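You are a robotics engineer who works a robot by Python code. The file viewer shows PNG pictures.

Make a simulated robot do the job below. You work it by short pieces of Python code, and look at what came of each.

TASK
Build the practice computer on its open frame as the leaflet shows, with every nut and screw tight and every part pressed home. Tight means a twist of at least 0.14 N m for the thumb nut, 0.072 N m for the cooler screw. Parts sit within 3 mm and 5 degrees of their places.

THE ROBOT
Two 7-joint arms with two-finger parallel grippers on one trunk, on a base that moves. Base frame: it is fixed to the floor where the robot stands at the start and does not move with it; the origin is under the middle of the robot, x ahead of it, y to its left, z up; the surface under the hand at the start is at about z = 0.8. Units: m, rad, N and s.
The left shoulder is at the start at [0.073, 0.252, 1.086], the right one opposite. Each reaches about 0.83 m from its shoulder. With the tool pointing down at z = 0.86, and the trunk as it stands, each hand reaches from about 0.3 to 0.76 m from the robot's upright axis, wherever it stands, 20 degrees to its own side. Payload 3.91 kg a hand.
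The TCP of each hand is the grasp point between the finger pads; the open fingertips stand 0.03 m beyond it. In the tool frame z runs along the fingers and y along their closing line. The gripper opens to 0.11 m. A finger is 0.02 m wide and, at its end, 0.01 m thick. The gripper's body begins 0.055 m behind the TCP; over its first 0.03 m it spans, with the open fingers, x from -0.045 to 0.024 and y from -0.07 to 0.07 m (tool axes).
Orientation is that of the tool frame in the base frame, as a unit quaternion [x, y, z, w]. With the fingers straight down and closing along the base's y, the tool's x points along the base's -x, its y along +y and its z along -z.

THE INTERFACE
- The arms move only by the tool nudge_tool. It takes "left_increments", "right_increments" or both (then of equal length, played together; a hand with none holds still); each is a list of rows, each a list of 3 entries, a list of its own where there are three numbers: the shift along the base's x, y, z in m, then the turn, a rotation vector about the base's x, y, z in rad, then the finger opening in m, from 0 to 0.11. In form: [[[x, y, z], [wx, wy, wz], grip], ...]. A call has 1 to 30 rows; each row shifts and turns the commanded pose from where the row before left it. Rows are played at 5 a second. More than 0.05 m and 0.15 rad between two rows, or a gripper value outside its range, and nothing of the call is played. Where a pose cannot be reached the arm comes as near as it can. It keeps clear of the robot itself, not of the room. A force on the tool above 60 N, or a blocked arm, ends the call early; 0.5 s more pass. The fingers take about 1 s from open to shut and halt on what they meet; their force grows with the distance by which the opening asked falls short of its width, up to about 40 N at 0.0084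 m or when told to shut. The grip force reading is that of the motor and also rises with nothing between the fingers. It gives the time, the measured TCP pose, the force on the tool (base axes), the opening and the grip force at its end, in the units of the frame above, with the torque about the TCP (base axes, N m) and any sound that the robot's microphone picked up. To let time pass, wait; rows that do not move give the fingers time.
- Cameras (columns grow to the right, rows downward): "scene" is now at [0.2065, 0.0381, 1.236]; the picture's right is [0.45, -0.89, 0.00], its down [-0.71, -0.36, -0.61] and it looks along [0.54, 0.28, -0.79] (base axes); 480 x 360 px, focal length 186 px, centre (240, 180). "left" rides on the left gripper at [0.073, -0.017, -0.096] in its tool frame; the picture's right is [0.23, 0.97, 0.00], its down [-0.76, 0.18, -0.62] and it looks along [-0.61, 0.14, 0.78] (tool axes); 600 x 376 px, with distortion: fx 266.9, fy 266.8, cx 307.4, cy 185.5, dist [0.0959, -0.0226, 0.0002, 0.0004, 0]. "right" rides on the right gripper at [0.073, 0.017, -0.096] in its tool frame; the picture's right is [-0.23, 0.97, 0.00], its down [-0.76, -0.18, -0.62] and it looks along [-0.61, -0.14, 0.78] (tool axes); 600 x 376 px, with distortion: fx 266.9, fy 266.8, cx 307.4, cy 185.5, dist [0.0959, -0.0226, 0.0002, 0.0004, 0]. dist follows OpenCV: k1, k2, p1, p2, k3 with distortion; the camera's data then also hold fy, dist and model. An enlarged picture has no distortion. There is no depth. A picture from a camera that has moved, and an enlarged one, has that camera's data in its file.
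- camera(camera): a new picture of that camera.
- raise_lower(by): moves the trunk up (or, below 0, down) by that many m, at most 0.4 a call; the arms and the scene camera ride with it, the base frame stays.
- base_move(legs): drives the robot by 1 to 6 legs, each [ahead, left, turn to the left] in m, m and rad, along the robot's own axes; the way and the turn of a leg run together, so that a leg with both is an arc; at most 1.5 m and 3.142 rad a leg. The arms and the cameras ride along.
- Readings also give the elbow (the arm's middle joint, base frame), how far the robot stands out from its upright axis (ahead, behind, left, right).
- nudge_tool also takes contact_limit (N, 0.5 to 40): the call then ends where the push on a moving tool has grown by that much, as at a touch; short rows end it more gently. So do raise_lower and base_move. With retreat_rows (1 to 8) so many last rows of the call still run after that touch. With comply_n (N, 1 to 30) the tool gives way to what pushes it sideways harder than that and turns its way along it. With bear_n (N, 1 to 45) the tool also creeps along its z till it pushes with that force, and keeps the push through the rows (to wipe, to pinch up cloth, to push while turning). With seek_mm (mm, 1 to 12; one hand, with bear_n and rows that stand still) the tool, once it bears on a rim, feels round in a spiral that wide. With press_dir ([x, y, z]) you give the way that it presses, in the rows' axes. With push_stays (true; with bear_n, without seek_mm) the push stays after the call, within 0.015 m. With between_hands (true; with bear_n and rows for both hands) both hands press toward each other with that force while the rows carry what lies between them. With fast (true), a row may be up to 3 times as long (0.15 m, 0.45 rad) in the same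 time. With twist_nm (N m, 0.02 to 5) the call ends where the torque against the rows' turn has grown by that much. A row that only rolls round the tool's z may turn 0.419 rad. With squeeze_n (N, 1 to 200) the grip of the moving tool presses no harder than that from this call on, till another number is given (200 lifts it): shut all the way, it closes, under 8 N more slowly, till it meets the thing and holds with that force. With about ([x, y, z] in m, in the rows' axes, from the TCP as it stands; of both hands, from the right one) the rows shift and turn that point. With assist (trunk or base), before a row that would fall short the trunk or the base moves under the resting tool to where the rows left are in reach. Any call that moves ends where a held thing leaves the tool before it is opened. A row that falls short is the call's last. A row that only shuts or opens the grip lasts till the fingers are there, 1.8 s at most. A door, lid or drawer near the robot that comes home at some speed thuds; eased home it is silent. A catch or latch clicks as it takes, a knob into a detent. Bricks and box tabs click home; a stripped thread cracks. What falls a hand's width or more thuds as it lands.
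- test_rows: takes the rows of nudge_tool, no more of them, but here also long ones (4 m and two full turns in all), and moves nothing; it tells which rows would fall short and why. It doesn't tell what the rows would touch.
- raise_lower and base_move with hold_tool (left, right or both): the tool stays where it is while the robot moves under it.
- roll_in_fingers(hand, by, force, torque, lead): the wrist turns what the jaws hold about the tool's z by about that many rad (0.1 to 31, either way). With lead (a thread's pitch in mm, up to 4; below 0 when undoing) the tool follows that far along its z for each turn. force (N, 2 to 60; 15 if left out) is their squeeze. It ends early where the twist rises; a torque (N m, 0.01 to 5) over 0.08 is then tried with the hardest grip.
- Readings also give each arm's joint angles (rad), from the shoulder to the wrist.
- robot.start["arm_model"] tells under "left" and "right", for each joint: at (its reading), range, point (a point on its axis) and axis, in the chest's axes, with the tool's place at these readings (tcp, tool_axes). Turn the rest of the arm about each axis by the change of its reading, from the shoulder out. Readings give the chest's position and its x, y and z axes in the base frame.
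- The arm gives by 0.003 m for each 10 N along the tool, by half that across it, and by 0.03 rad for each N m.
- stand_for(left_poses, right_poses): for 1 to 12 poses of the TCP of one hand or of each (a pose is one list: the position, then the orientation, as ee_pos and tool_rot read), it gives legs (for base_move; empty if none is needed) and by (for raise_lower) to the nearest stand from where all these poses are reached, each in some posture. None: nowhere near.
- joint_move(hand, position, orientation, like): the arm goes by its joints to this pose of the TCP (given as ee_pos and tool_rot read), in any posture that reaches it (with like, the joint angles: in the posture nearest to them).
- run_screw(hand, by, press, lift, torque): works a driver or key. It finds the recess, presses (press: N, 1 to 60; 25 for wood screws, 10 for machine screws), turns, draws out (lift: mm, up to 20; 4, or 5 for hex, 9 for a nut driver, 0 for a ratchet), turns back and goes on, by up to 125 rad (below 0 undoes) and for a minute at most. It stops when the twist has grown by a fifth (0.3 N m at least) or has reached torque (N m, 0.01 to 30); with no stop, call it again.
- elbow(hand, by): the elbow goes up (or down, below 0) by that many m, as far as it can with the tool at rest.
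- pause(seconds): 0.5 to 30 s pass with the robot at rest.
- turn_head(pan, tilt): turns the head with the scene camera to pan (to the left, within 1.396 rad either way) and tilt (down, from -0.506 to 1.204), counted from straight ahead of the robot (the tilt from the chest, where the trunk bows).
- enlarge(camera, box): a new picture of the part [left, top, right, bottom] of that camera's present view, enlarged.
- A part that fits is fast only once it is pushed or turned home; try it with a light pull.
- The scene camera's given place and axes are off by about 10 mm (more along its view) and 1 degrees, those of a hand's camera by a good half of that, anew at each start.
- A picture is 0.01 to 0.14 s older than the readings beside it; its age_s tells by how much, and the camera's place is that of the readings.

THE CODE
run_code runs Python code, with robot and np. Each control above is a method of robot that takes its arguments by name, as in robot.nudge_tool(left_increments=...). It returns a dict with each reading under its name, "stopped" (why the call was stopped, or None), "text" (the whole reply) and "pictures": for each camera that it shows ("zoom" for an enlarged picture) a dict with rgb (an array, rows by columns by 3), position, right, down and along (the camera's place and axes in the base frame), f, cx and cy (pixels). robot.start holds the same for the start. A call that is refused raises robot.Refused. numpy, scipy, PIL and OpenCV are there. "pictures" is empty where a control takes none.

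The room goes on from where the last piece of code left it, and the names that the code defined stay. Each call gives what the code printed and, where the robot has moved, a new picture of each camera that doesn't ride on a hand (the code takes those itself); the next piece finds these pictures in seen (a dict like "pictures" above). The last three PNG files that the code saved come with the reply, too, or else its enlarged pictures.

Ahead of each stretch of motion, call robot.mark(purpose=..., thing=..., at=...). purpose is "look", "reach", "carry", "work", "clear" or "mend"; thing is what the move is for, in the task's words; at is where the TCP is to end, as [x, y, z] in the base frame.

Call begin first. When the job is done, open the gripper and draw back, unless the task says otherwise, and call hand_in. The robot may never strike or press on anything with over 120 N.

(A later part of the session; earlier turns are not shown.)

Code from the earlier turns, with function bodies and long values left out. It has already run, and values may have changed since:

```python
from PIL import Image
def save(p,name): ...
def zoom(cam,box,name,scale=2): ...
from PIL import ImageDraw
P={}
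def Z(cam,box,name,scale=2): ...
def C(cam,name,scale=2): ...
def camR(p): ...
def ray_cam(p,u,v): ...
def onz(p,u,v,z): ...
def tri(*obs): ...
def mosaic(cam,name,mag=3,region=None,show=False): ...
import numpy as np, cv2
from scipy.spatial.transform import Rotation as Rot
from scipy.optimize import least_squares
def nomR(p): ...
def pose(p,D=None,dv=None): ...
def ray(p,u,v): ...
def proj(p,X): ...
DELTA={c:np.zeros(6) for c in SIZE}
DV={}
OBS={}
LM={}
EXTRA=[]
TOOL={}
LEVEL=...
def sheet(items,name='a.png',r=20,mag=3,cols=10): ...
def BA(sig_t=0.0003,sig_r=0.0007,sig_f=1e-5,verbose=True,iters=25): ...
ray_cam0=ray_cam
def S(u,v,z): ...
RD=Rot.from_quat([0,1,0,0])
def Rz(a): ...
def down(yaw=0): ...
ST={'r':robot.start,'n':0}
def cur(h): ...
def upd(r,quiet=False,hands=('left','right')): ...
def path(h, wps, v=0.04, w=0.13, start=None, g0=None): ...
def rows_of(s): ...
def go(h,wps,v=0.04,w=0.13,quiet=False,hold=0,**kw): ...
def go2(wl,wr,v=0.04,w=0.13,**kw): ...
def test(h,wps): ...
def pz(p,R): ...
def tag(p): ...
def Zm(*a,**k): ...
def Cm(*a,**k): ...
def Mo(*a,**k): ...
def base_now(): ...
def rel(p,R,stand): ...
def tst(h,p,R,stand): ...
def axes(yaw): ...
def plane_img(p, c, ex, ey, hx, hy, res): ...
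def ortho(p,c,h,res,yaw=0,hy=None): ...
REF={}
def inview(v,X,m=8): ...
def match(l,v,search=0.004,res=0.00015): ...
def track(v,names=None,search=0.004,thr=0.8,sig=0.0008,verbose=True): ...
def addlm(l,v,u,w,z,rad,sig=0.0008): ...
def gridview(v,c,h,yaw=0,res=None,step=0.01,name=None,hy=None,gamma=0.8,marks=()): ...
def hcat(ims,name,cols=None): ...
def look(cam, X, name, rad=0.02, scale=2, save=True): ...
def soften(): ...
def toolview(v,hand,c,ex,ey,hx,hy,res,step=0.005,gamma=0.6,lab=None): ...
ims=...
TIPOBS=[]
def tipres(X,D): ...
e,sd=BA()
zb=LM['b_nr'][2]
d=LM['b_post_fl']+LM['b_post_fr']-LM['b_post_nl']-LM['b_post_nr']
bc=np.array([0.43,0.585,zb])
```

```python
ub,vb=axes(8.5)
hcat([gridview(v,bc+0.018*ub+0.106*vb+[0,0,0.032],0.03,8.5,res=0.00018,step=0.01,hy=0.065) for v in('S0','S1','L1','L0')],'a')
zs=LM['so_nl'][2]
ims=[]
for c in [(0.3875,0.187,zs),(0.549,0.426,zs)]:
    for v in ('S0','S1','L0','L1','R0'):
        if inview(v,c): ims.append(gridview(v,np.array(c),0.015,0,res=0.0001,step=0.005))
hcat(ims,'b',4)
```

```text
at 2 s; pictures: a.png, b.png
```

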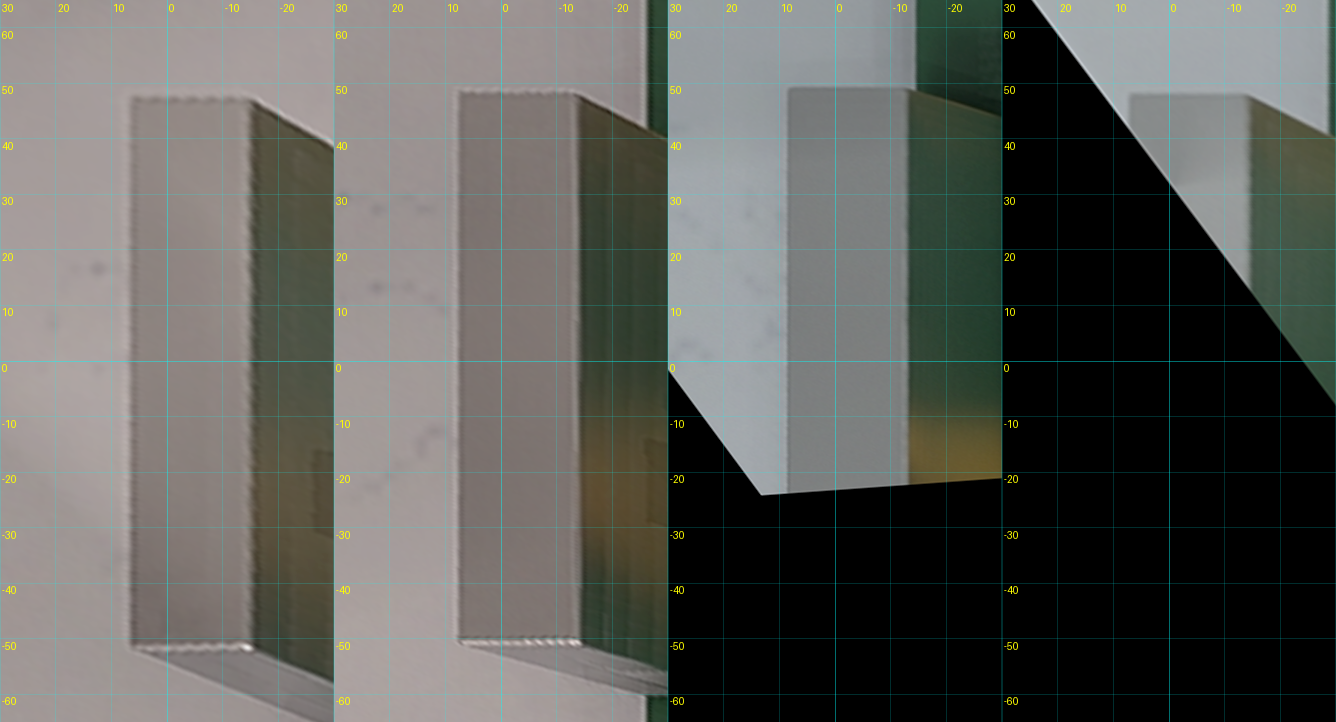

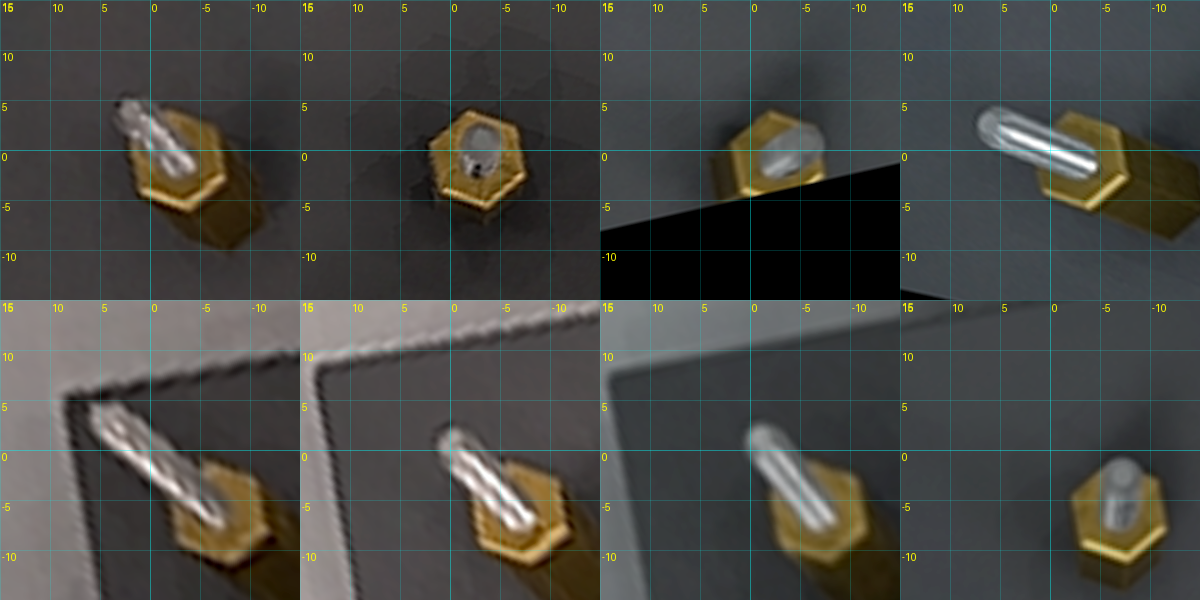

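```python
STUD={'nr':np.array([0.3865,0.1843,zs]),'fl':np.array([0.5427,0.4190,zs])}
for n,v in(('nr','S1'),('fl','L1')):
    l='so_stud_'+n; addlm(l,v,*proj(v,STUD[n]),zs,0.0055)
OBS[('S0','so_stud_nr')]=(*proj('S0',(0.3864,0.1843,zs)),0.0008); OBS[('R0','so_stud_nr')]=(*proj('R0',(0.3865,0.1839,zs)),0.0008); OBS[('L0','so_stud_nr')]=(*proj('L0',(0.3866,0.1843,zs)),0.001)
for v in('S0','S1','L0'): OBS[(v,'so_stud_fl')]=(*proj(v,STUD['fl']),0.0008)
del REF['so_stud_nr'],REF['so_stud_fl']; LEVEL[0]+=['so_stud_nr','so_stud_fl']
gb=bc+0.020*ub+0.1053*vb; gb[2]=0.845
robot.mark(purpose='reach',thing='motherboard',at=gb.tolist())
r=go('left',[(gb+[0,0,0.075],down(8.5),0.045)])
Mo('left','L2',3,(0,0,600,250),show=True); track('L2',verbose=2)
```

```text
t=4.6 stopped=None
 left p=[0.4354 0.6927 0.9221] rv=[0.   0.34 8.49] w=0.0447 ff=0.0 F=[-0.1 -0.3  0.4] M=[0.04 0.   0.01]
 >> left joints allow a turn about the tool's z of: [3.316, -2.443]
 err [1.2 0.6 2.1] [-0.03  0.34 -0.01]
L2 2 med [-1.65 -1.55] [('b_post_nl', 0.81, [-1.7, -1.3]), ('b_tri', 0.92, [-1.6, -1.8])]
at 5 s; pictures: scene, L2.png
```

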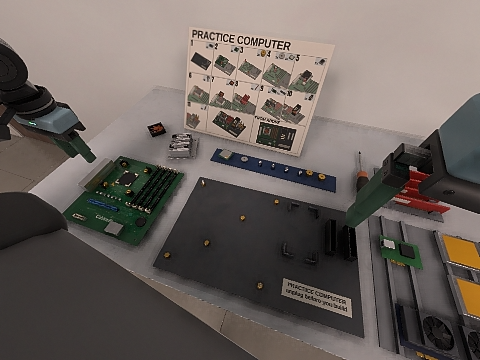

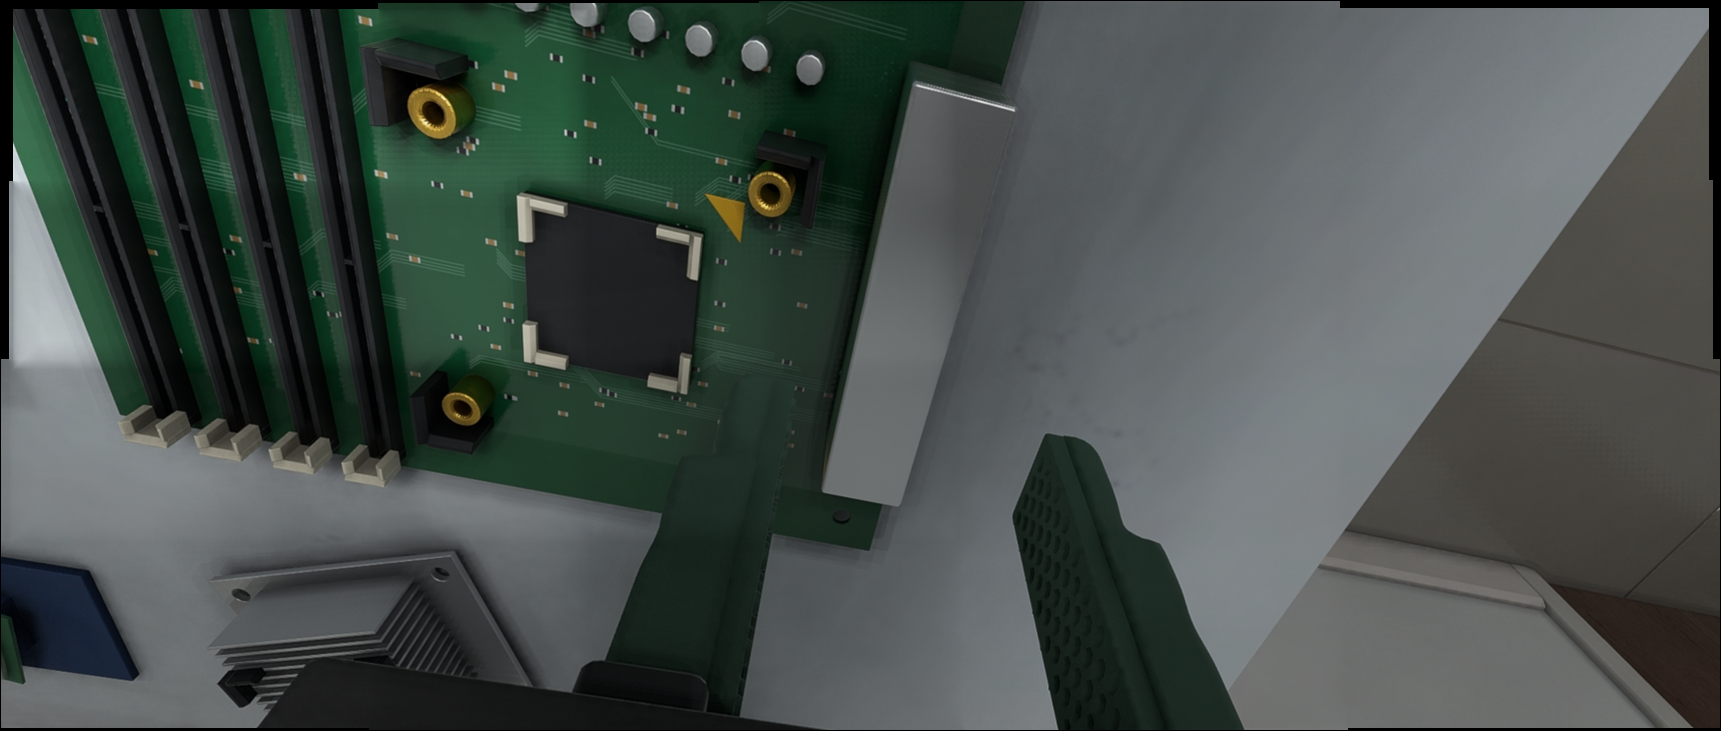

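```python
for i,(u,v,rad) in enumerate([(665,110,0.009),(575,100,0.009),(455,190,0.008),(480,330,0.009),(600,410,0.010),(755,290,0.009),(215,75,0.005)]):
    addlm('b_e%d'%i,'L2',u,v,zb,rad); LEVEL[2].append('b_e%d'%i)
for v in ['L2','L1','L0','S0','S1']: track(v,[l for l in REF if l.startswith('b_')],search=0.005,thr=0.7,verbose=2)
```

```text
L2 4 med [-1.65 -1.55] [('b_post_fr', 0.79, [-1.9, -1.8]), ('b_post_nl', 0.81, [-1.7, -1.3]), ('b_post_nr', 0.78, [-1.6, -1.3]), ('b_tri', 0.92, [-1.6, -1.8])]
L1 6 med [1.   0.65] [('b_post_fl', 0.94, [0.1, -0.0]), ('b_post_fr', 0.94, [0.0, -0.1]), ('b_tri', 0.96, [-0.0, 0.0]), ('b_e2', 0.92, [1.9, 1.3]), ('b_e3', 0.93, [2.0, 1.4]), ('b_e4', 0.96, [2.0, 1.6])]
L0 7 med [1.7 1.2] [('b_d2', 0.9, [-0.0, -0.0]), ('b_e0', 0.95, [1.7, 1.2]), ('b_e1', 0.75, [1.7, 1.2]), ('b_e2', 0.81, [1.9, 1.2]), ('b_e3', 0.92, [1.9, 1.4]), ('b_e4', 0.92, [1.9, 1.5]), ('b_e6', 0.73, [-2.4, 1.8])]
S0 12 med [0.  0.1] [('b_hole_nr', 0.95, [-0.1, -0.2]), ('b_post_fl', 0.95, [-0.0, 0.1]), ('b_post_fr', 0.85, [-0.1, 0.2]), ('b_post_nl', 0.94, [0.0, -0.0]), ('b_post_nr', 0.8, [-0.2, 0.3]), ('b_txt', 0.96, [-0.0, -0.0]), ('b_tri', 0.95, [0.1, 0.1]), ('b_d2', 0.78, [-0.1, -0.2]), ('b_d3', 0.89, [-0.0, -0.0]), ('b_e0', 0.85, [1.7, 1.1]), ('b_e2', 0.73, [1.8, 1.2]), ('b_e3', 0.71, [1.9, 1.2])]
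S1 14 med [0. 0.] [('b_hole_nr', 0.98, [0.0, 0.0]), ('b_post_fl', 0.96, [-0.1, 0.0]), ('b_post_fr', 0.94, [0.0, 0.0]), ('b_post_nl', 0.97, [-0.1, -0.0]), ('b_post_nr', 0.96, [0.0, -0.0]), ('b_txt', 0.98, [-0.0, -0.0]), ('b_tri', 0.97, [0.0, -0.0]), ('b_d2', 0.84, [-0.1, -0.1]), ('b_d3', 0.88, [-0.0, -0.0]), ('b_e0', 0.94, [1.6, 1.2]), ('b_e1', 0.73, [1.7, 1.2]), ('b_e2', 0.79, [1.8, 1.2]), ('b_e3', 0.87, [1.9, 1.4]), ('b_e4', 0.9, [1.9, 1.5])]
at 5 s; pictures: none, as the robot has not moved
```

```python
for k in [k for k in OBS if k[1]=='b_e6']: del OBS[k]
del REF['b_e6']
soften(); e,sd=BA()
print({k:(v*1000).round(1).tolist() for k,v in DV.items()})
for l in ['so_stud_nr','so_stud_fl','lab_fl','b_nr','b_hole_nr','b_post_fl','b_tri','nut1','bat','tr_nl']: print(l,LM[l],(sd[l]*1000).round(1))
print(ST['r']['text']); print(P['L2']['position'],P['L2']['along'])
tp,tR=cur('left'); print(tR.inv().apply(P['L2']['position']-tp), tR.inv().apply(P['L2']['along']))
for v in('L0','L1'):
    tp,tR=TOOL[(P[v]['st'].split(':')[0],'left')]; print(tR.T@(P[v]['position']-tp), tR.T@P[v]['along'])
```

```text
it 6 n 165 rms 0.39 worst [(('S0', 'tr_nr'), 2.2), (('R0', 'fr_fr'), 1.9), (('S0', 'fr_nr'), 1.8), (('R0', 'fr_nr'), 1.3), (('L0', 'nic_nl'), 1.1)]
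scene [14.4 -5.   4.  -8.5  6.5 -5.3] +- [0.6 0.8 0.7 1.9 1.4 1.4] f 0.0 0.0
left [-5.  -3.1 -4.5 13.2 -4.1  1.3] +- [0.3 0.4 0.6 2.2 1.2 1.2] f -0.0 0.0
right [  9.    1.1  -1.9  -4.2  11.7 -13.4] +- [0.3 0.4 0.6 2.5 1.5 1.1] f 0.0 0.0
GS [ 0.0235 -0.0629  0.0455  0.025 ]
{'0:scene': [0.0, -0.1, -0.0, -0.1, -0.0, -0.1], '1:left': [-0.2, -0.2, -0.1, -0.6, 0.4, 0.3], '1:right': [0.1, -0.2, -0.1, -0.4, 0.1, 0.0], '1:scene': [-0.1, 0.1, -0.0, -0.0, 0.1, 0.2], '0:left': [-0.2, 0.0, 0.0, 0.4, 0.1, -0.4], '0:right': [0.1, 0.1, 0.1, 0.3, -0.2, 0.1], '2:left': [0.3, 0.2, 0.1, 0.2, -0.4, 0.2]}
so_stud_nr [0.3863 0.1838 0.8219] [0.7 0.5 0.9]
so_stud_fl [0.5416 0.4184 0.8219] [0.8 0.6 0.9]
lab_fl [0.4215 0.1456 0.8105] [0.7 0.5 0.9]
b_nr [0.3336 0.4591 0.8112] [0.7 0.7 0.8]
b_hole_nr [0.3431 0.4727 0.8112] [0.6 0.5 0.8]
b_post_fl [0.4916 0.6627 0.822 ] [0.7 0.8 0.8]
b_tri [0.43   0.6442 0.8113] [0.6 0.5 0.8]
nut1 [0.717  0.169  0.8172] [1.1 0.5 1. ]
bat [0.6794 0.3608 0.8155] [1.  0.5 1. ]
tr_nl [ 0.3971 -0.0408  0.8003] [0.8 0.6 1.5]
t: 4.6
left_ee_pos: [0.4354, 0.6927, 0.9221]
left_tool_rot: [-0.074, 0.997, 0.0, -0.003]
left_wrist_force: [-0.1, -0.3, 0.4]
left_moment: [0.04, 0.0, 0.01]
left_width: 0.0447
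left_finger_force: 0.0
left_joint angles: [1.937, 1.792, -1.337, 2.077, 1.639, -1.614, 0.442]
left_elbow: [0.1316, 0.7506, 1.0975]
right_ee_pos: [0.4514, 0.0691, 1.0795]
right_tool_rot: [0.002, 1.0, 0.0, 0.0]
right_wrist_force: [-0.3, -0.4, -1.2]
right_moment: [0.01, -0.02, -0.01]
right_width: 0.1101
right_finger_force: 0.0
right_joint angles: [2.204, 0.447, -1.026, 2.114, -1.166, 2.012, -1.358]
right_elbow: [0.4829, -0.2036, 1.1281]
left joints allow a turn about the tool's z of: [3.316, -2.443]
trunk travel left (down, up): [-0.35, 0.164]
robot x, y, heading: [0.1004, 0.1666, -0.003]
stands out: [0.45, 0.307, 0.645, 0.445]
chest position: [0.1565, 0.169, 1.0924]
chest axes: [[0.858, -0.0031, -0.5137], [0.0037, 1.0, 0.0001], [0.5137, -0.002, 0.858]]
head pan, tilt: [0.471, 0.918]
[0.3651 0.6649 1.0171] [ 0.576  0.228 -0.785]
[ 0.0742 -0.0171 -0.0946] [-0.608   0.1401  0.7814]
[ 0.0717 -0.0162 -0.0952] [-0.6069  0.1394  0.7824]
[ 0.0718 -0.0161 -0.0963] [-0.6072  0.1421  0.7817]
at 5 s; pictures: none, as the robot has not moved
```

```python
lib5=r'''
def mount(h):
    s=-1 if h=='left' else 1; a=np.radians(13.14); t=np.radians(MT['tilt'])
    pos=np.array([0.075*np.cos(a),s*0.075*np.sin(a),MT['z']])
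    right=np.array([-s*np.sin(a),np.cos(a),0]); along=np.array([-np.sin(t)*np.cos(a),-s*np.sin(t)*np.sin(a),np.cos(t)])
    return pos,np.array([right,np.cross(along,right),along]).T
def tool_from(p,h):
    mp,mR=mount(h); R=nomR(p)@mR.T; return np.array(p['position'],float)-R@mp,R
def cur(h):
    k=(str(ST['n']),h)
    if k not in TOOL:
        r=robot.camera(camera=h); p=r['pictures'][h]; TOOL[k]=tool_from(p,h); q=ST['r']
        Rq=Rot.from_quat(q[h+'_tool_rot']); R=Rot.from_matrix(TOOL[k][1])
        LOG.append((ST['n'],h,R.inv().apply(np.array(q[h+'_ee_pos'])-TOOL[k][0]),(R.inv()*Rq).as_rotvec()))
    return TOOL[k][0].copy(),Rot.from_matrix(TOOL[k][1])
def upd(r,quiet=False,hands=('left','right')):
    ST['r']={**ST['r'],**r}; ST['n']+=1
    if not quiet:
        s='t=%.1f stopped=%s'%(r['t'],r['stopped'])
        for h in hands:
            p,R=cur(h); q=ST['r']
            s+='\n %s p=%s rv=%s w=%.4f ff=%.1f F=%s M=%s'%(h,p,np.degrees((R*RD.inv()).as_rotvec()).round(2),q[h+'_width'],q[h+'_finger_force'],np.array(q[h+'_wrist_force']),np.array(q[h+'_moment']))
        print(s)
        known=('t:','left_','right_','trunk travel','robot x','stands out','chest','head pan','left joints allow','right joints allow')
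        ex=[l for l in r['text'].split('\n') if l.strip() and (not l.startswith(known) or 'mean' in l)]
        if ex: print(' >>',' | '.join(ex))
    return r
def tag(p):
    p['st']='%d:%s'%(ST['n'],p['cam'])
    if p['cam']!='scene' and (str(ST['n']),p['cam']) not in TOOL: cur(p['cam'])
    return p
'''
MT={'tilt':38.55,'z':-0.096}; LOG=[]
exec(lib5)
old=dict(TOOL); TOOL.clear()
for v in['L0','R0','L1','R1','L2']:
    h=P[v]['cam']; k=(P[v]['st'].split(':')[0],h); TOOL[k]=tool_from(P[v],h); R=TOOL[k][1]
    LOG.append((k[0],h,R.T@(old[k][0]-TOOL[k][0]),Rot.from_matrix(R.T@old[k][1]).as_rotvec()))
    print(v,TOOL[k][0],np.degrees((Rot.from_matrix(R)*RD.inv()).as_rotvec()),LOG[-1][2]*1000,LOG[-1][3]*1000)
new=[]
for v,pt,q in TIPOBS:
    k=('0',P[v]['cam']); loc=old[k][1].T@(pt-old[k][0]); new.append((v,TOOL[k][0]+TOOL[k][1]@loc,q))
TIPOBS[:]=new
e,sd=BA()
print({k:(v*1000).round(1).tolist() for k,v in DV.items()})
for l in ['so_stud_nr','so_stud_fl','lab_fl','b_nr','b_hole_nr','b_post_fl','b_tri','nut1','bat','tr_nl']: print(l,LM[l],(sd[l]*1000).round(1))
```

```text
L0 [0.4188 0.2819 1.0651] [-0.0805  0.0183  0.0034] [ 1.305  -0.6204 -0.8459] [-1.4042 -0.3205 -1.9415]
R0 [ 0.3519 -0.101   1.0801] [-0.0686  0.074   0.0115] [0.6154 0.6504 0.1262] [-1.1972 -1.2919  0.201 ]
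L1 [0.5195 0.4508 1.0647] [ 0.0201 -0.0289 -0.2168] [ 1.2451 -1.0117  0.3418] [0.351  0.5029 0.2158]
R1 [0.4507 0.0686 1.0801] [-0.0611 -0.0566 -0.1893] [-0.7229  0.6966  0.5905] [-1.0647  0.9898  0.6958]
L2 [0.4344 0.6923 0.9207] [-0.0806  0.2587  8.4563] [-1.024   0.2112 -1.3583] [-1.5102  1.3816 -0.5865]
it 6 n 165 rms 0.41 worst [(('S0', 'tr_nr'), 2.1), (('R0', 'fr_fr'), 2.0), (('S0', 'fr_nr'), 1.8), (('R0', 'fr_nr'), 1.3), (('R0', 'tr_nr'), 1.1)]
scene [14.6 -5.2  4.5 -8.8  7.4 -5.1] +- [0.7 0.8 0.7 1.9 1.4 1.4] f 0.0 0.0
left [-4.7 -2.5 -3.3 13.7 -5.3  1.2] +- [0.3 0.4 0.7 2.2 1.2 1.2] f -0.0 0.0
right [  8.7   1.8  -1.5  -3.7  11.  -13.4] +- [0.3 0.4 0.6 2.5 1.5 1.1] f 0.0 0.0
GS [ 0.0234 -0.0628  0.0458  0.0251]
{'0:scene': [-0.1, -0.1, 0.1, -0.1, 0.0, -0.1], '1:left': [-0.2, -0.2, -0.1, -0.7, 0.3, 0.3], '1:right': [0.2, -0.0, -0.2, -0.2, 0.0, 0.1], '1:scene': [-0.0, 0.2, -0.1, 0.1, 0.0, 0.2], '0:left': [-0.3, -0.1, 0.2, 0.3, 0.2, -0.4], '0:right': [0.1, 0.1, 0.1, 0.3, -0.1, 0.1], '2:left': [0.3, 0.2, 0.1, 0.2, -0.4, 0.2]}
so_stud_nr [0.3871 0.1837 0.821 ] [0.7 0.5 0.9]
so_stud_fl [0.5428 0.4185 0.821 ] [0.8 0.6 0.9]
lab_fl [0.4224 0.1453 0.8096] [0.7 0.5 0.9]
b_nr [0.3346 0.4595 0.81  ] [0.7 0.7 0.8]
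b_hole_nr [0.3441 0.473  0.81  ] [0.6 0.5 0.8]
b_post_fl [0.4929 0.663  0.8209] [0.7 0.8 0.8]
b_tri [0.4312 0.6447 0.8101] [0.6 0.5 0.8]
nut1 [0.7182 0.1686 0.8163] [1.1 0.5 1. ]
bat [0.6807 0.3608 0.8146] [1.  0.5 1. ]
tr_nl [ 0.3979 -0.0414  0.7994] [0.9 0.6 1.5]
at 5 s; pictures: none, as the robot has not moved
```

```python
gb=gb+[0,-0.0007,-0.0005]
r=go('left',[(gb+[0,0,0.02],down(8.5),0.04,0.03),(gb,None,None,0.01)])
r=go('left',[(None,None,0.0)],hold=1)
Mo('left','L3',3,(0,0,450,250),show=True); track('L3',[l for l in REF if l.startswith('b_')],verbose=2,thr=0.7)
```

```text
t=5.8 stopped=None
 left p=[0.4365 0.6913 0.8432] rv=[ 0.09 -0.14  8.41] w=0.0400 ff=0.1 F=[0.1 0.7 0.4] M=[-0.01 -0.02  0.04]
 err [ 2.3 -0.1 -1.3] [ 0.1  -0.14 -0.09]
t=6.8 stopped=None
 left p=[0.4365 0.6915 0.8433] rv=[ 0.12 -0.16  8.41] w=0.0219 ff=39.2 F=[-0.2  2.2  0. ] M=[ 0.02  0.01 -0.03]
 >> left_mean force: [-0.25, 0.65, 0.24] | right_mean force: [0.02, 0.21, 0.06]
 err [0.  0.1 0.1] [ 0.03 -0.01 -0.  ]
L3 12 med [ 2.   -0.45] [('b_post_fl', 0.76, [2.2, -0.3]), ('b_post_fr', 0.73, [2.0, -0.5]), ('b_post_nl', 0.78, [2.1, -0.3]), ('b_post_nr', 0.73, [2.0, -0.4]), ('b_tri', 0.72, [2.0, -0.7]), ('b_d1', 0.73, [1.1, -2.3]), ('b_e0', 0.96, [2.0, -0.4]), ('b_e1', 0.79, [1.9, -0.4]), ('b_e2', 0.93, [2.0, -0.5]), ('b_e3', 0.76, [1.9, -0.5]), ('b_e4', 0.96, [1.9, -0.5]), ('b_e5', 0.91, [2.9, -0.0])]
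at 7 s; pictures: scene, L3.png
```

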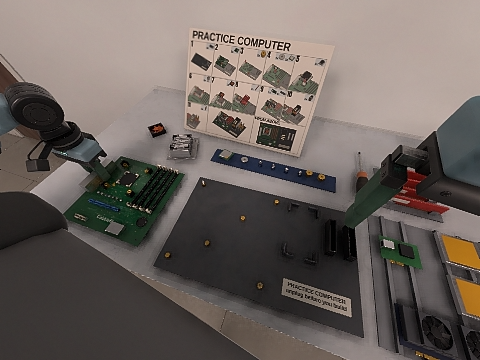

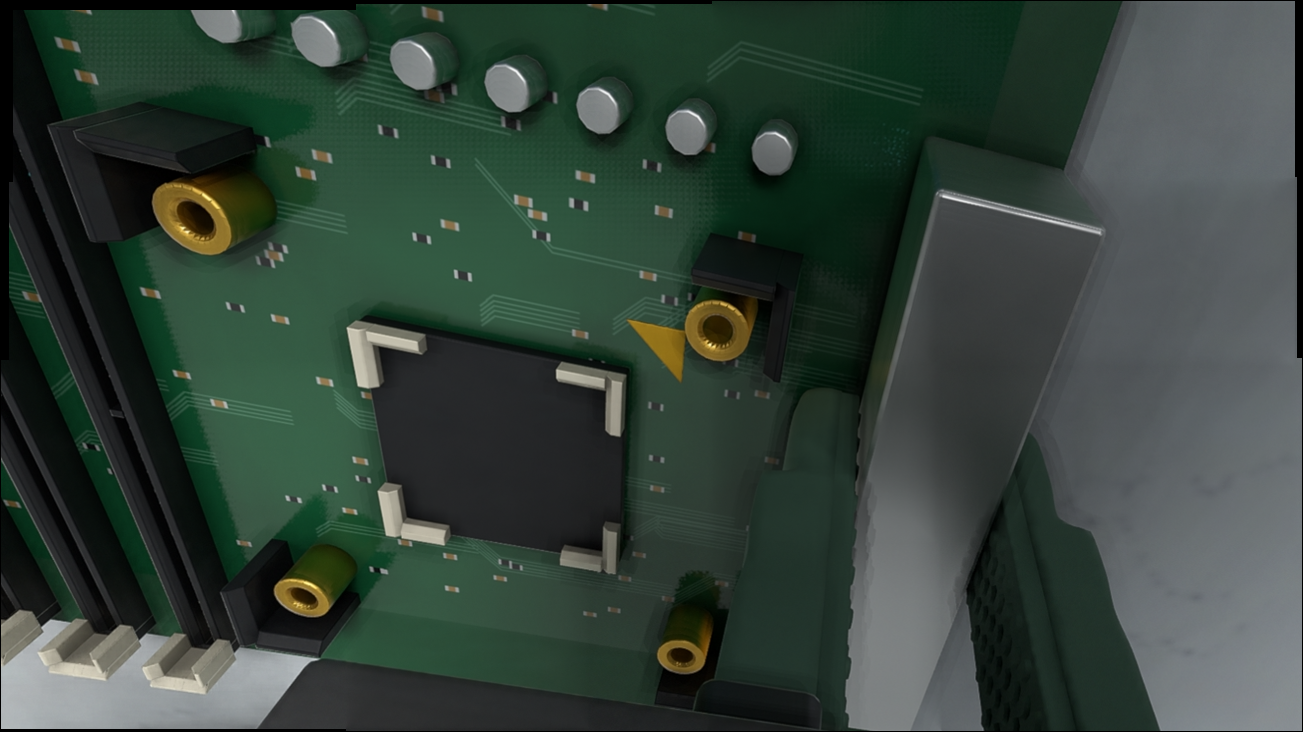

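```python
for k in [k for k in OBS if k in(('L3','b_d1'),('L3','b_e5'))]: del OBS[k]
soften(); e,sd=BA(0.0009,0.0015)
print({k:(v*1000).round(1).tolist() for k,v in DV.items()})
for l in ['so_stud_nr','so_stud_fl','lab_fl','b_nr','b_hole_nr','b_post_fl','b_tri','nut1','bat','tr_nl']: print(l,LM[l],(sd[l]*1000).round(1))
zb=LM['b_nr'][2]
hfl=onz('L1',*OBS[('L1','b_hole_fl')][:2],zb); print(hfl)
ims=[gridview(v,hfl,0.008,8.5,res=0.00006,step=0.002) for v in('S0','S1','L0','L1','L2')]
ims+=[gridview(v,LM['b_hole_nr'],0.008,8.5,res=0.00006,step=0.002) for v in('S0','S1','L0')]
hcat(ims,'a',5)
```

```text
it 6 n 175 rms 0.37 worst [(('R0', 'fr_fr'), 2.1), (('S0', 'tr_nr'), 2.0), (('S0', 'fr_nr'), 1.8), (('R0', 'fr_nr'), 1.3), (('L0', 'nic_nl'), 1.2)]
scene [13.9 -5.   4.6 -8.1  9.  -3.4] +- [0.9 1.  1.  2.5 1.8 1.9] f 0.0 0.0
left [-4.5 -2.8 -3.  11.2 -6.4  3.1] +- [0.3 0.5 0.7 2.6 1.7 1.8] f -0.0 0.0
right [  8.8   1.8  -1.7  -3.1   9.6 -11.5] +- [0.4 0.5 0.7 3.  2.1 1.6] f 0.0 0.0
GS [ 0.0234 -0.0628  0.0457  0.0251]
{'0:scene': [-0.2, -0.2, 0.1, 0.1, 0.2, -0.1], '1:left': [-0.3, -0.5, -0.1, -0.9, 0.1, 0.2], '1:right': [0.6, 0.0, -0.5, -0.1, -0.1, -0.1], '1:scene': [0.2, 0.2, -0.0, -0.1, -0.1, 0.2], '0:left': [-0.7, -0.3, 0.2, 0.3, 0.6, -0.7], '0:right': [-0.1, 0.3, 0.1, 0.2, 0.0, 0.2], '2:left': [1.2, 0.1, 0.1, 0.0, -0.7, 0.2], '4:left': [-0.8, 0.4, 0.1, -0.1, 0.2, 0.4]}
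so_stud_nr [0.3872 0.1839 0.8209] [0.8 0.7 1.1]
so_stud_fl [0.5435 0.4185 0.8209] [0.9 0.7 1.1]
lab_fl [0.4224 0.1455 0.8094] [0.9 0.7 1.1]
b_nr [0.3354 0.4597 0.8101] [0.8 0.8 1. ]
b_hole_nr [0.3449 0.4733 0.81  ] [0.7 0.7 1. ]
b_post_fl [0.4943 0.6631 0.821 ] [0.9 0.8 1. ]
b_tri [0.4325 0.6447 0.8102] [0.7 0.7 1. ]
nut1 [0.7185 0.1681 0.8163] [1.4 0.7 1.3]
bat [0.6814 0.3603 0.8145] [1.2 0.7 1.2]
tr_nl [ 0.3975 -0.0412  0.7993] [1.  0.9 1.7]
[0.5102 0.7012 0.8101]
at 7 s; pictures: a.png
```

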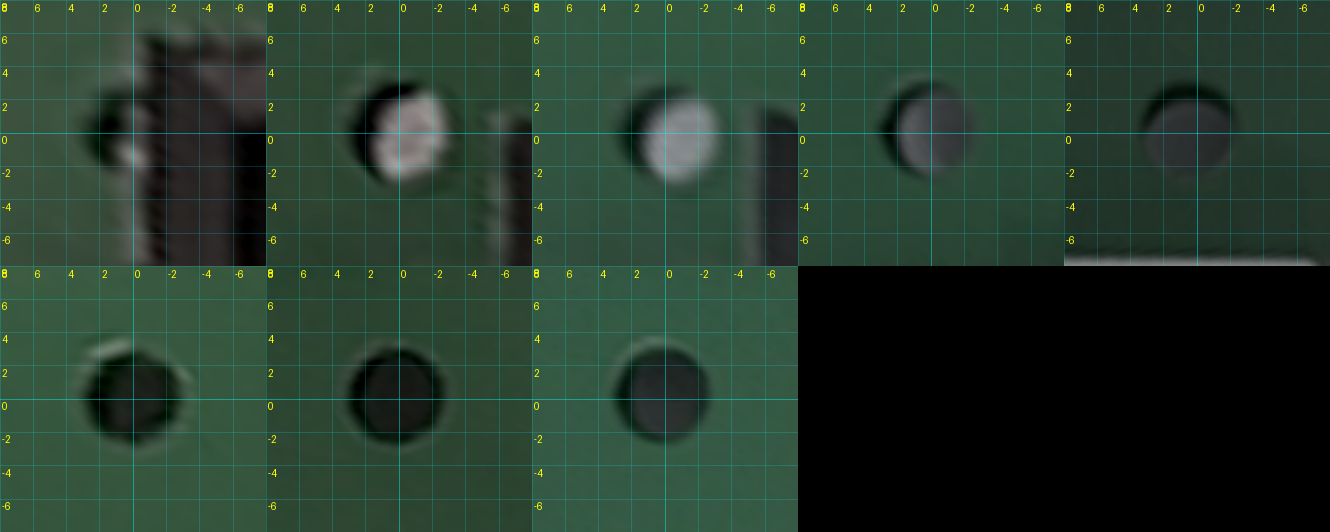

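```python
lib6=r'''
class Tf:
    def __init__(s,R=None,t=None): s.R=np.eye(3) if R is None else (R.as_matrix() if isinstance(R,Rot) else np.array(R)); s.t=np.zeros(3) if t is None else np.array(t,float)
    def __call__(s,X): return np.array(X)@s.R.T+s.t
    def __mul__(s,o): return Tf(s.R@o.R,s.R@o.t+s.t)
    def inv(s): return Tf(s.R.T,-s.R.T@s.t)
    def rv(s): return np.degrees(Rot.from_matrix(s.R).as_rotvec())
def virt(v,T,name):
    p=dict(P[v]); o,R=pose(P[v]); Ti=T.inv(); d=DELTA[p['cam']]
    R0=Ti.R@R@Rot.from_rotvec(d[3:]).as_matrix().T; p['R0']=R0; p['position']=Ti(o)-R0@d[:3]; p['st']='virt'; P[name]=p; return name
def collect(v,names,T=None,search=0.004,thr=0.75):
    w=virt(v,T or Tf(),'_v'); out=[]
    for l in names:
        m=match(l,w,search)
        if m and m[1]>thr: out.append((v,l,m[0],m[1]))
    return out
def solveT(ms,T0,st=0.005,sr=0.02,sig=0.0006,verbose=True):
    X=np.array([LM[m[1]] for m in ms]); rays=[ray(m[0],*m[2]) for m in ms]; O=np.array([a for a,b in rays]); Dd=np.array([b for a,b in rays])
    c=T0(X).mean(0); sg=np.array([sig*(2 if m[1].startswith(('b_post','so_')) else 1) for m in ms])
    def mk(x): R=Rot.from_rotvec(x[3:]).as_matrix(); return Tf(R,c-R@c+x[:3])*T0
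    def res(x):
        q=mk(x)(X)-O; q/=np.linalg.norm(q,axis=1)[:,None]; return np.concatenate([((q-Dd)/sg[:,None]).ravel(),x[:3]/st,x[3:]/sr])
    s=least_squares(res,np.zeros(6),x_scale=0.01); s=least_squares(res,s.x,loss='cauchy',f_scale=1.5,x_scale=0.01)
    e=np.linalg.norm(res(s.x)[:-6].reshape(-1,3),axis=1)
    if verbose: print('fit n',len(ms),'med',np.median(e).round(2),'out',[m[1] for m,a in zip(ms,e) if a>3],'dx',(s.x*1000).round(1),'sd',(np.sqrt(np.diag(np.linalg.inv(s.jac.T@s.jac)))*1000).round(1))
    return mk(s.x)
def locate(vs,names,T0,search=0.004,thr=0.75,**k):
    T=T0
    for it in range(2):
        ms=[m for v in vs for m in collect(v,names,T,search if it==0 else 0.002,thr)]
        if len(ms)<2: print('too few',len(ms)); return T
        T=solveT(ms,T0,verbose=it==1,**k)
    return T
def refine(vs,names,st=0.001,sr=0.0017,search=0.005,thr=0.75):
    # pose of one camera state from fixed landmarks
    s=P[vs[0]]['st']; DV.pop(s,None)
    ms=[m for v in vs for m in collect(v,names,None,search,thr)]
    if not ms: print('no landmarks'); return
    X=np.array([LM[m[1]] for m in ms]); sg=np.array([0.0006*(2 if m[1].startswith(('b_post','so_')) else 1) for m in ms])
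    rc=np.array([ray_cam(P[m[0]],*m[2]) for m in ms]); rc/=np.linalg.norm(rc,axis=1)[:,None]
    def res(x):
        o,R=pose(P[vs[0]],None,x); q=(X-o)@R; q/=np.linalg.norm(q,axis=1)[:,None]; return np.concatenate([((q-rc)/sg[:,None]).ravel(),x[:3]/st,x[3:]/sr])
    q=least_squares(res,np.zeros(6),x_scale=0.01); q=least_squares(res,q.x,loss='cauchy',f_scale=1.5,x_scale=0.01); DV[s]=q.x
    e=np.linalg.norm(res(q.x)[:-6].reshape(-1,3),axis=1); print('refine',s,'n',len(ms),'med',np.median(e).round(2),'out',[m[1] for m,a in zip(ms,e) if a>3],(q.x*1000).round(1))
    return ms
def toolT(h,v=None):
    # tool pose, corrected by the refined pose of its camera when there is one
    p,R=cur(h); s='%d:%s'%(ST['n'],h)
    if s in DV:
        dv=DV[s]; c=p+R.apply(mount(h)[0]); Q=Rot.from_rotvec(dv[3:]); p=c+dv[:3]+Q.apply(p-c); R=Q*R
    return Tf(R,p)
def moveby(h,T,extra=(),v=0.04,grip=None,**kw):
    # apply the world transform T to the tool (relative move)
    p,R=cur(h); return go(h,[(T(p),Rot.from_matrix(T.R)*R,grip)]+list(extra),v=v,**kw)
def step(h,d,rv=(0,0,0),v=0.02,grip=None,**kw):
    p,R=cur(h); return go(h,[(p+np.array(d,float),Rot.from_rotvec(np.radians(rv))*R,grip)],v=v,**kw)
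'''
exec(lib6)
ub,vb=axes(8.5)
H={'nr':LM['b_hole_nr']+0.0002*(ub+vb),'fl':hfl+0.0002*(ub+vb)}; STUD={k:LM['so_stud_'+k].copy() for k in H}
ang=lambda d:np.degrees(np.arctan2(d[1],d[0]))
dy=ang(STUD['fl']-STUD['nr'])-ang(H['fl']-H['nr']); Rm=Rz(dy).as_matrix()
TB=Tf(Rm,(STUD['fl']+STUD['nr'])/2+[0,0,0.0016]-Rm@(H['fl']+H['nr'])/2); print(dy,TB(H['nr']),TB(H['fl']))
BL=[l for l in REF if l.startswith('b_') and l not in('b_d1','b_e5')]
SL=[l for l in REF if not l.startswith('b_')]
Tg0=toolT('left'); goal=TB*Tg0; print(Tg0.t,goal.t)
p,R=cur('left'); off=p-Tg0.t
robot.mark(purpose='carry',thing='motherboard',at=goal.t.tolist())
r=go('left',[(p+[0,0,0.01],None,None,0.005),(p+[0,0,0.05],None,None,0.015),(goal.t+off+[0,0,0.04],Rz(dy)*R,None,0.03),(goal.t+off+[0,0,0.026],None,None,0.007)],hold=2)
```

```text
2.26898859196843 [0.3873 0.1841 0.8225] [0.5434 0.4183 0.8225]
[0.4357 0.6919 0.8434] [0.4692 0.4058 0.8559]
t=10.9 stopped=None
 left p=[0.468  0.4062 0.8814] rv=[ 0.02 -0.07 10.49] w=0.0219 ff=40.1 F=[-0.6 -0.1 -5.5] M=[0.38 0.01 0.01]
 >> left_mean force: [-0.02, 0.37, -4.93] | right_mean force: [-0.11, -0.14, 0.26]
 err [-2.   0.8 -0.4] [-0.11  0.08 -0.19]
at 11 s; pictures: scene
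```

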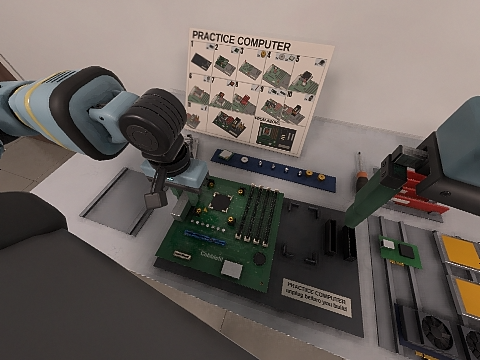

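```python
Mo('scene','S5',5,(140,130,365,320)); Mo('right','R5',3,(200,0,600,220)); Mo('left','L5',3,(0,0,450,250))
ms=refine(['S5'],SL); ms=refine(['R5'],SL)
T0=Tf(None,[0,0,0.026])*TB
Ts=locate(['S5'],BL,T0,search=0.008)
print('scene',Ts.rv(),[((Ts(H[k])-STUD[k])*1000).round(1) for k in H])
Tl=locate(['L5'],BL,Ts,search=0.005)
print('left',Tl.rv(),[((Tl(H[k])-STUD[k])*1000).round(1) for k in H])
P['R5']['im'].save('a.png'); P['S5']['im'].save('b.png')
```

```text
refine 5:scene n 11 med 0.17 out [] [ 0.1  0.1  0.1  0.  -0.1  0.4]
refine 5:right n 10 med 0.33 out [] [ 0.6  0.  -0.5  0.1  0.   0. ]
fit n 13 med 0.33 out [] dx [-1.  -0.4  0.5  0.9  1.  -2.6] sd [0.2 0.2 0.6 7.5 5.  1.4]
scene [0.0534 0.0582 2.1172] [array([-1.3, -0.1, 28. ]), array([-0.8, -0.7, 28.1])]
fit n 8 med 0.27 out [] dx [-0.4  0.8 -1.1  0.3 -0.5 -0.2] sd [0.2 0.1 0.2 3.1 3.1 1.2]
left [0.0724 0.0282 2.1044] [array([-1.6,  0.7, 26.8]), array([-1.1,  0. , 27. ])]
at 11 s; pictures: a.png, b.png
```

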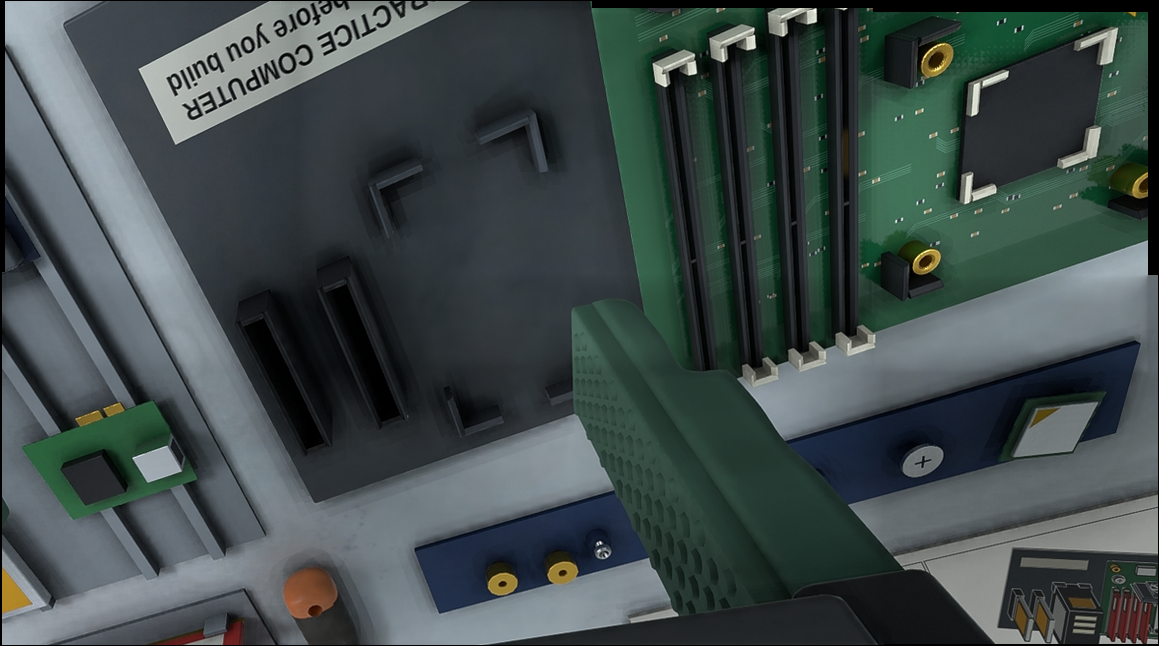

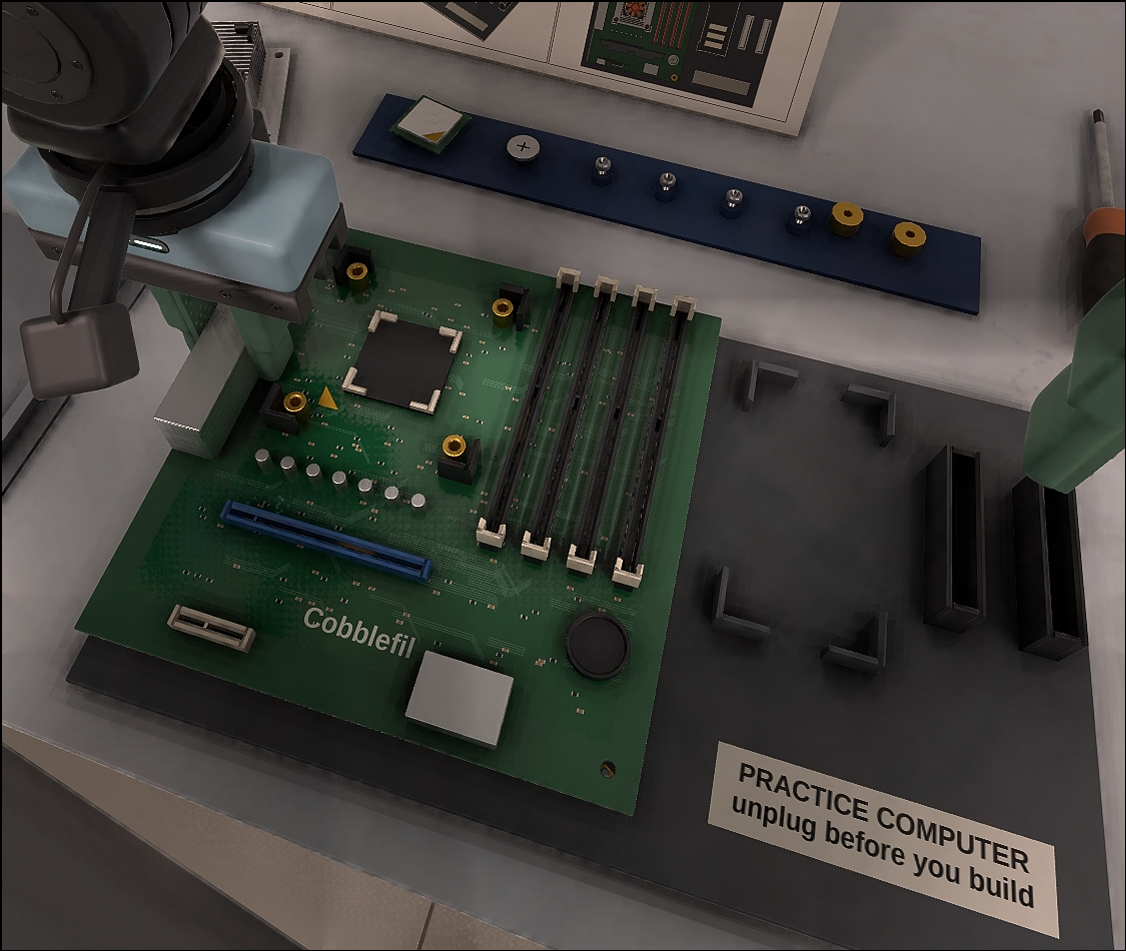

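```python
Tj=locate(['S5','R5'],BL,Ts,search=0.003); print('joint',Tj.rv(),[((Tj(H[k])-STUD[k])*1000).round(1) for k in H])
def flat(T,about):
    # keep only the shift of 'about' and the yaw
    R=Rz(T.rv()[2]).as_matrix(); return Tf(R,T(about)-R@about)
mid=(H['nr']+H['fl'])/2
corr=flat(Tf(None,[0,0,0.0155])*TB*Tj.inv(),Tj(mid)); print(corr.rv(),corr(Tj(mid))-Tj(mid))
r=moveby('left',corr,v=0.004)
Mo('scene','S6',5,(140,130,365,320)); Mo('right','R6',3,(200,0,600,220))
ms=refine(['S6'],SL); ms=refine(['R6'],SL)
Tj=locate(['S6','R6'],BL,corr*Tj,search=0.003); print('joint',Tj.rv(),[((Tj(H[k])-STUD[k])*1000).round(1) for k in H])
p=look('scene',STUD['nr'],'z',0.01,save=False)
hcat([gridview('z',STUD['nr']+[0,0,0.017],0.008,0,res=0.00004,step=0.002)],'a')
```

```text
fit n 20 med 0.27 out [] dx [ 0.2  0.1 -0.5  2.7 -1.2  0.1] sd [0.2 0.1 0.4 6.1 4.4 1.3]
joint [ 0.2085 -0.011   2.1211] [array([-1.1, -0. , 27.1]), array([-0.6, -0.7, 28. ])]
[0.     0.     0.1479] [ 0.0008  0.0004 -0.0105]
t=11.7 stopped=None
 left p=[0.4685 0.4048 0.8699] rv=[ 0.3 -0.4 11. ] w=0.0219 ff=40.1 F=[-0.4 -0.3 -5. ] M=[0.38 0.02 0.  ]
 err [-0.2 -1.7 -1. ] [ 0.3  -0.3   0.36]
refine 6:scene n 11 med 0.16 out [] [ 0.1  0.1  0.1  0.1 -0.1  0.4]
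refine 6:right n 10 med 0.32 out [] [ 0.6 -0.  -0.6  0.1 -0.   0.1]
fit n 20 med 0.23 out [] dx [ 0.9 -0.3 -1.3  3.5 -3.3  6.2] sd [0.2 0.2 0.4 6.  4.6 1.3]
joint [ 0.4044 -0.2003  2.6217] [array([ 1.8, -0.8, 14.6]), array([ 0.2, -0.1, 16.8])]
at 12 s; pictures: scene, a.png
```

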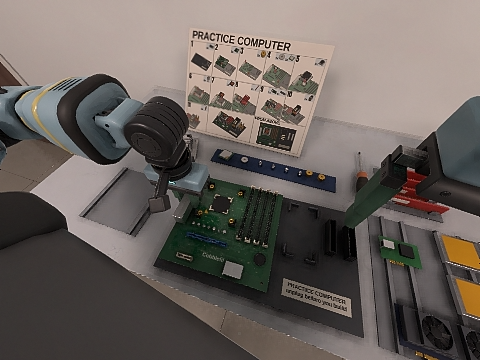

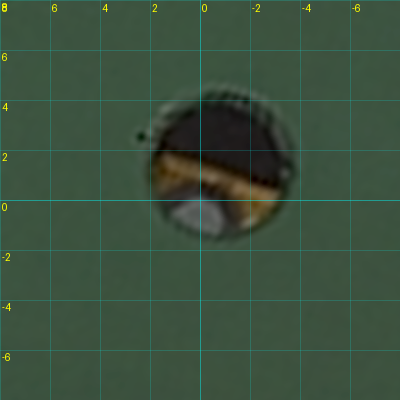

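```python
def board_meas(T0,n):
    Mo('scene','S'+n,5,(150,150,365,310)); Mo('right','R'+n,3,(200,0,600,220))
    refine(['S'+n],SL); refine(['R'+n],SL)
    T=locate(['S'+n,'R'+n],BL,T0,search=0.004); print('joint',T.rv(),[((T(H[k])-STUD[k])*1000).round(1) for k in H]); return T
corr=flat(Tf(None,[0,0,0.0145])*TB*Tj.inv(),Tj(mid)); print(corr.rv(),corr(Tj(mid))-Tj(mid))
r=moveby('left',corr,v=0.004)
Tj=board_meas(corr*Tj,'7')
p=look('scene',STUD['nr'],'z',0.01,save=False)
hcat([gridview('z',STUD['nr']+[0,0,0.015],0.008,0,res=0.00004,step=0.002)],'a')
```

```text
[ 0.      0.     -0.3528] [-0.001   0.0004  0.0004]
t=12.2 stopped=None
 left p=[0.4693 0.4058 0.8697] rv=[ 0.14 -0.18 10.47] w=0.0219 ff=40.5 F=[-1.1 -0.2 -4.1] M=[0.39 0.03 0.  ]
 err [ 1.2  0.6 -0.7] [-0.17  0.2  -0.18]
refine 7:scene n 10 med 0.11 out [] [ 0.1  0.   0.1  0.  -0.1  0.6]
refine 7:right n 10 med 0.33 out [] [ 0.6 -0.  -0.6  0.1  0.   0.1]
fit n 20 med 0.27 out [] dx [-0.8 -0.4 -0.  -0.5  0.9 -3.2] sd [0.2 0.2 0.5 6.  5.2 1.6]
joint [ 0.3766 -0.1473  2.0863] [array([-1.1,  0.1, 15.1]), array([-0.5, -0.7, 17.1])]
at 12 s; pictures: scene, a.png
```

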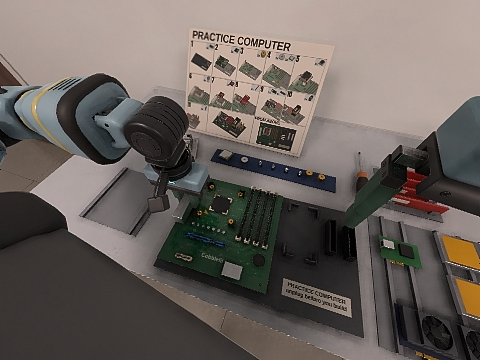

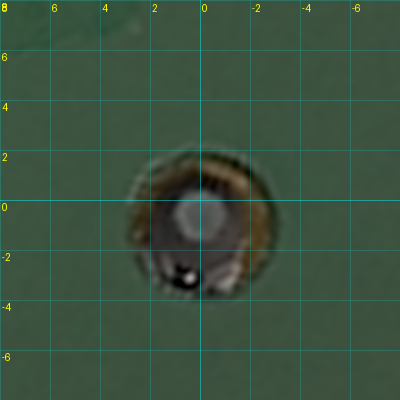

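```python
p,R=cur('left')
r=go('left',[(p+[0.0006,0.0002,-0.003],None,None,0.0015),(p+[0.0006,0.0002,-0.019],None,None,0.002)],contact_limit=7)
Tj=board_meas(TB,'8')
p=look('scene',STUD['nr'],'z',0.03)
```

```text
t=15.0 stopped=stopped in row 11 (left hand): the force on the tool changed by as much as was asked; the commanded pose now lies on the row's line, as far along as the tool got
 left p=[0.469 0.407 0.857] rv=[-0.01 -0.2  10.64] w=0.0219 ff=40.6 F=[ 2.  -2.1 -0.1] M=[0.42 0.63 0.09]
 >> stopped in row 11 (left hand): the force on the tool changed by as much as was asked; the commanded pose now lies on the row's line, as far along as the tool got
 err [-0.9  1.1  6.4] [-0.15 -0.03  0.17]
refine 8:scene n 10 med 0.13 out [] [ 0.1  0.1  0.1  0.1 -0.2  0.6]
refine 8:right n 10 med 0.32 out [] [ 0.7  0.1 -0.5  0.   0.1  0.1]
fit n 20 med 0.25 out [] dx [ 0.6  0.9  0.5  3.4 -2.8 -0.5] sd [0.2 0.2 0.5 6.2 5.4 1.7]
joint [ 0.1897 -0.1622  2.2391] [array([0.6, 1.1, 1.4]), array([0.6, 0.8, 2.6])]
at 15 s; pictures: scene, z.png
```

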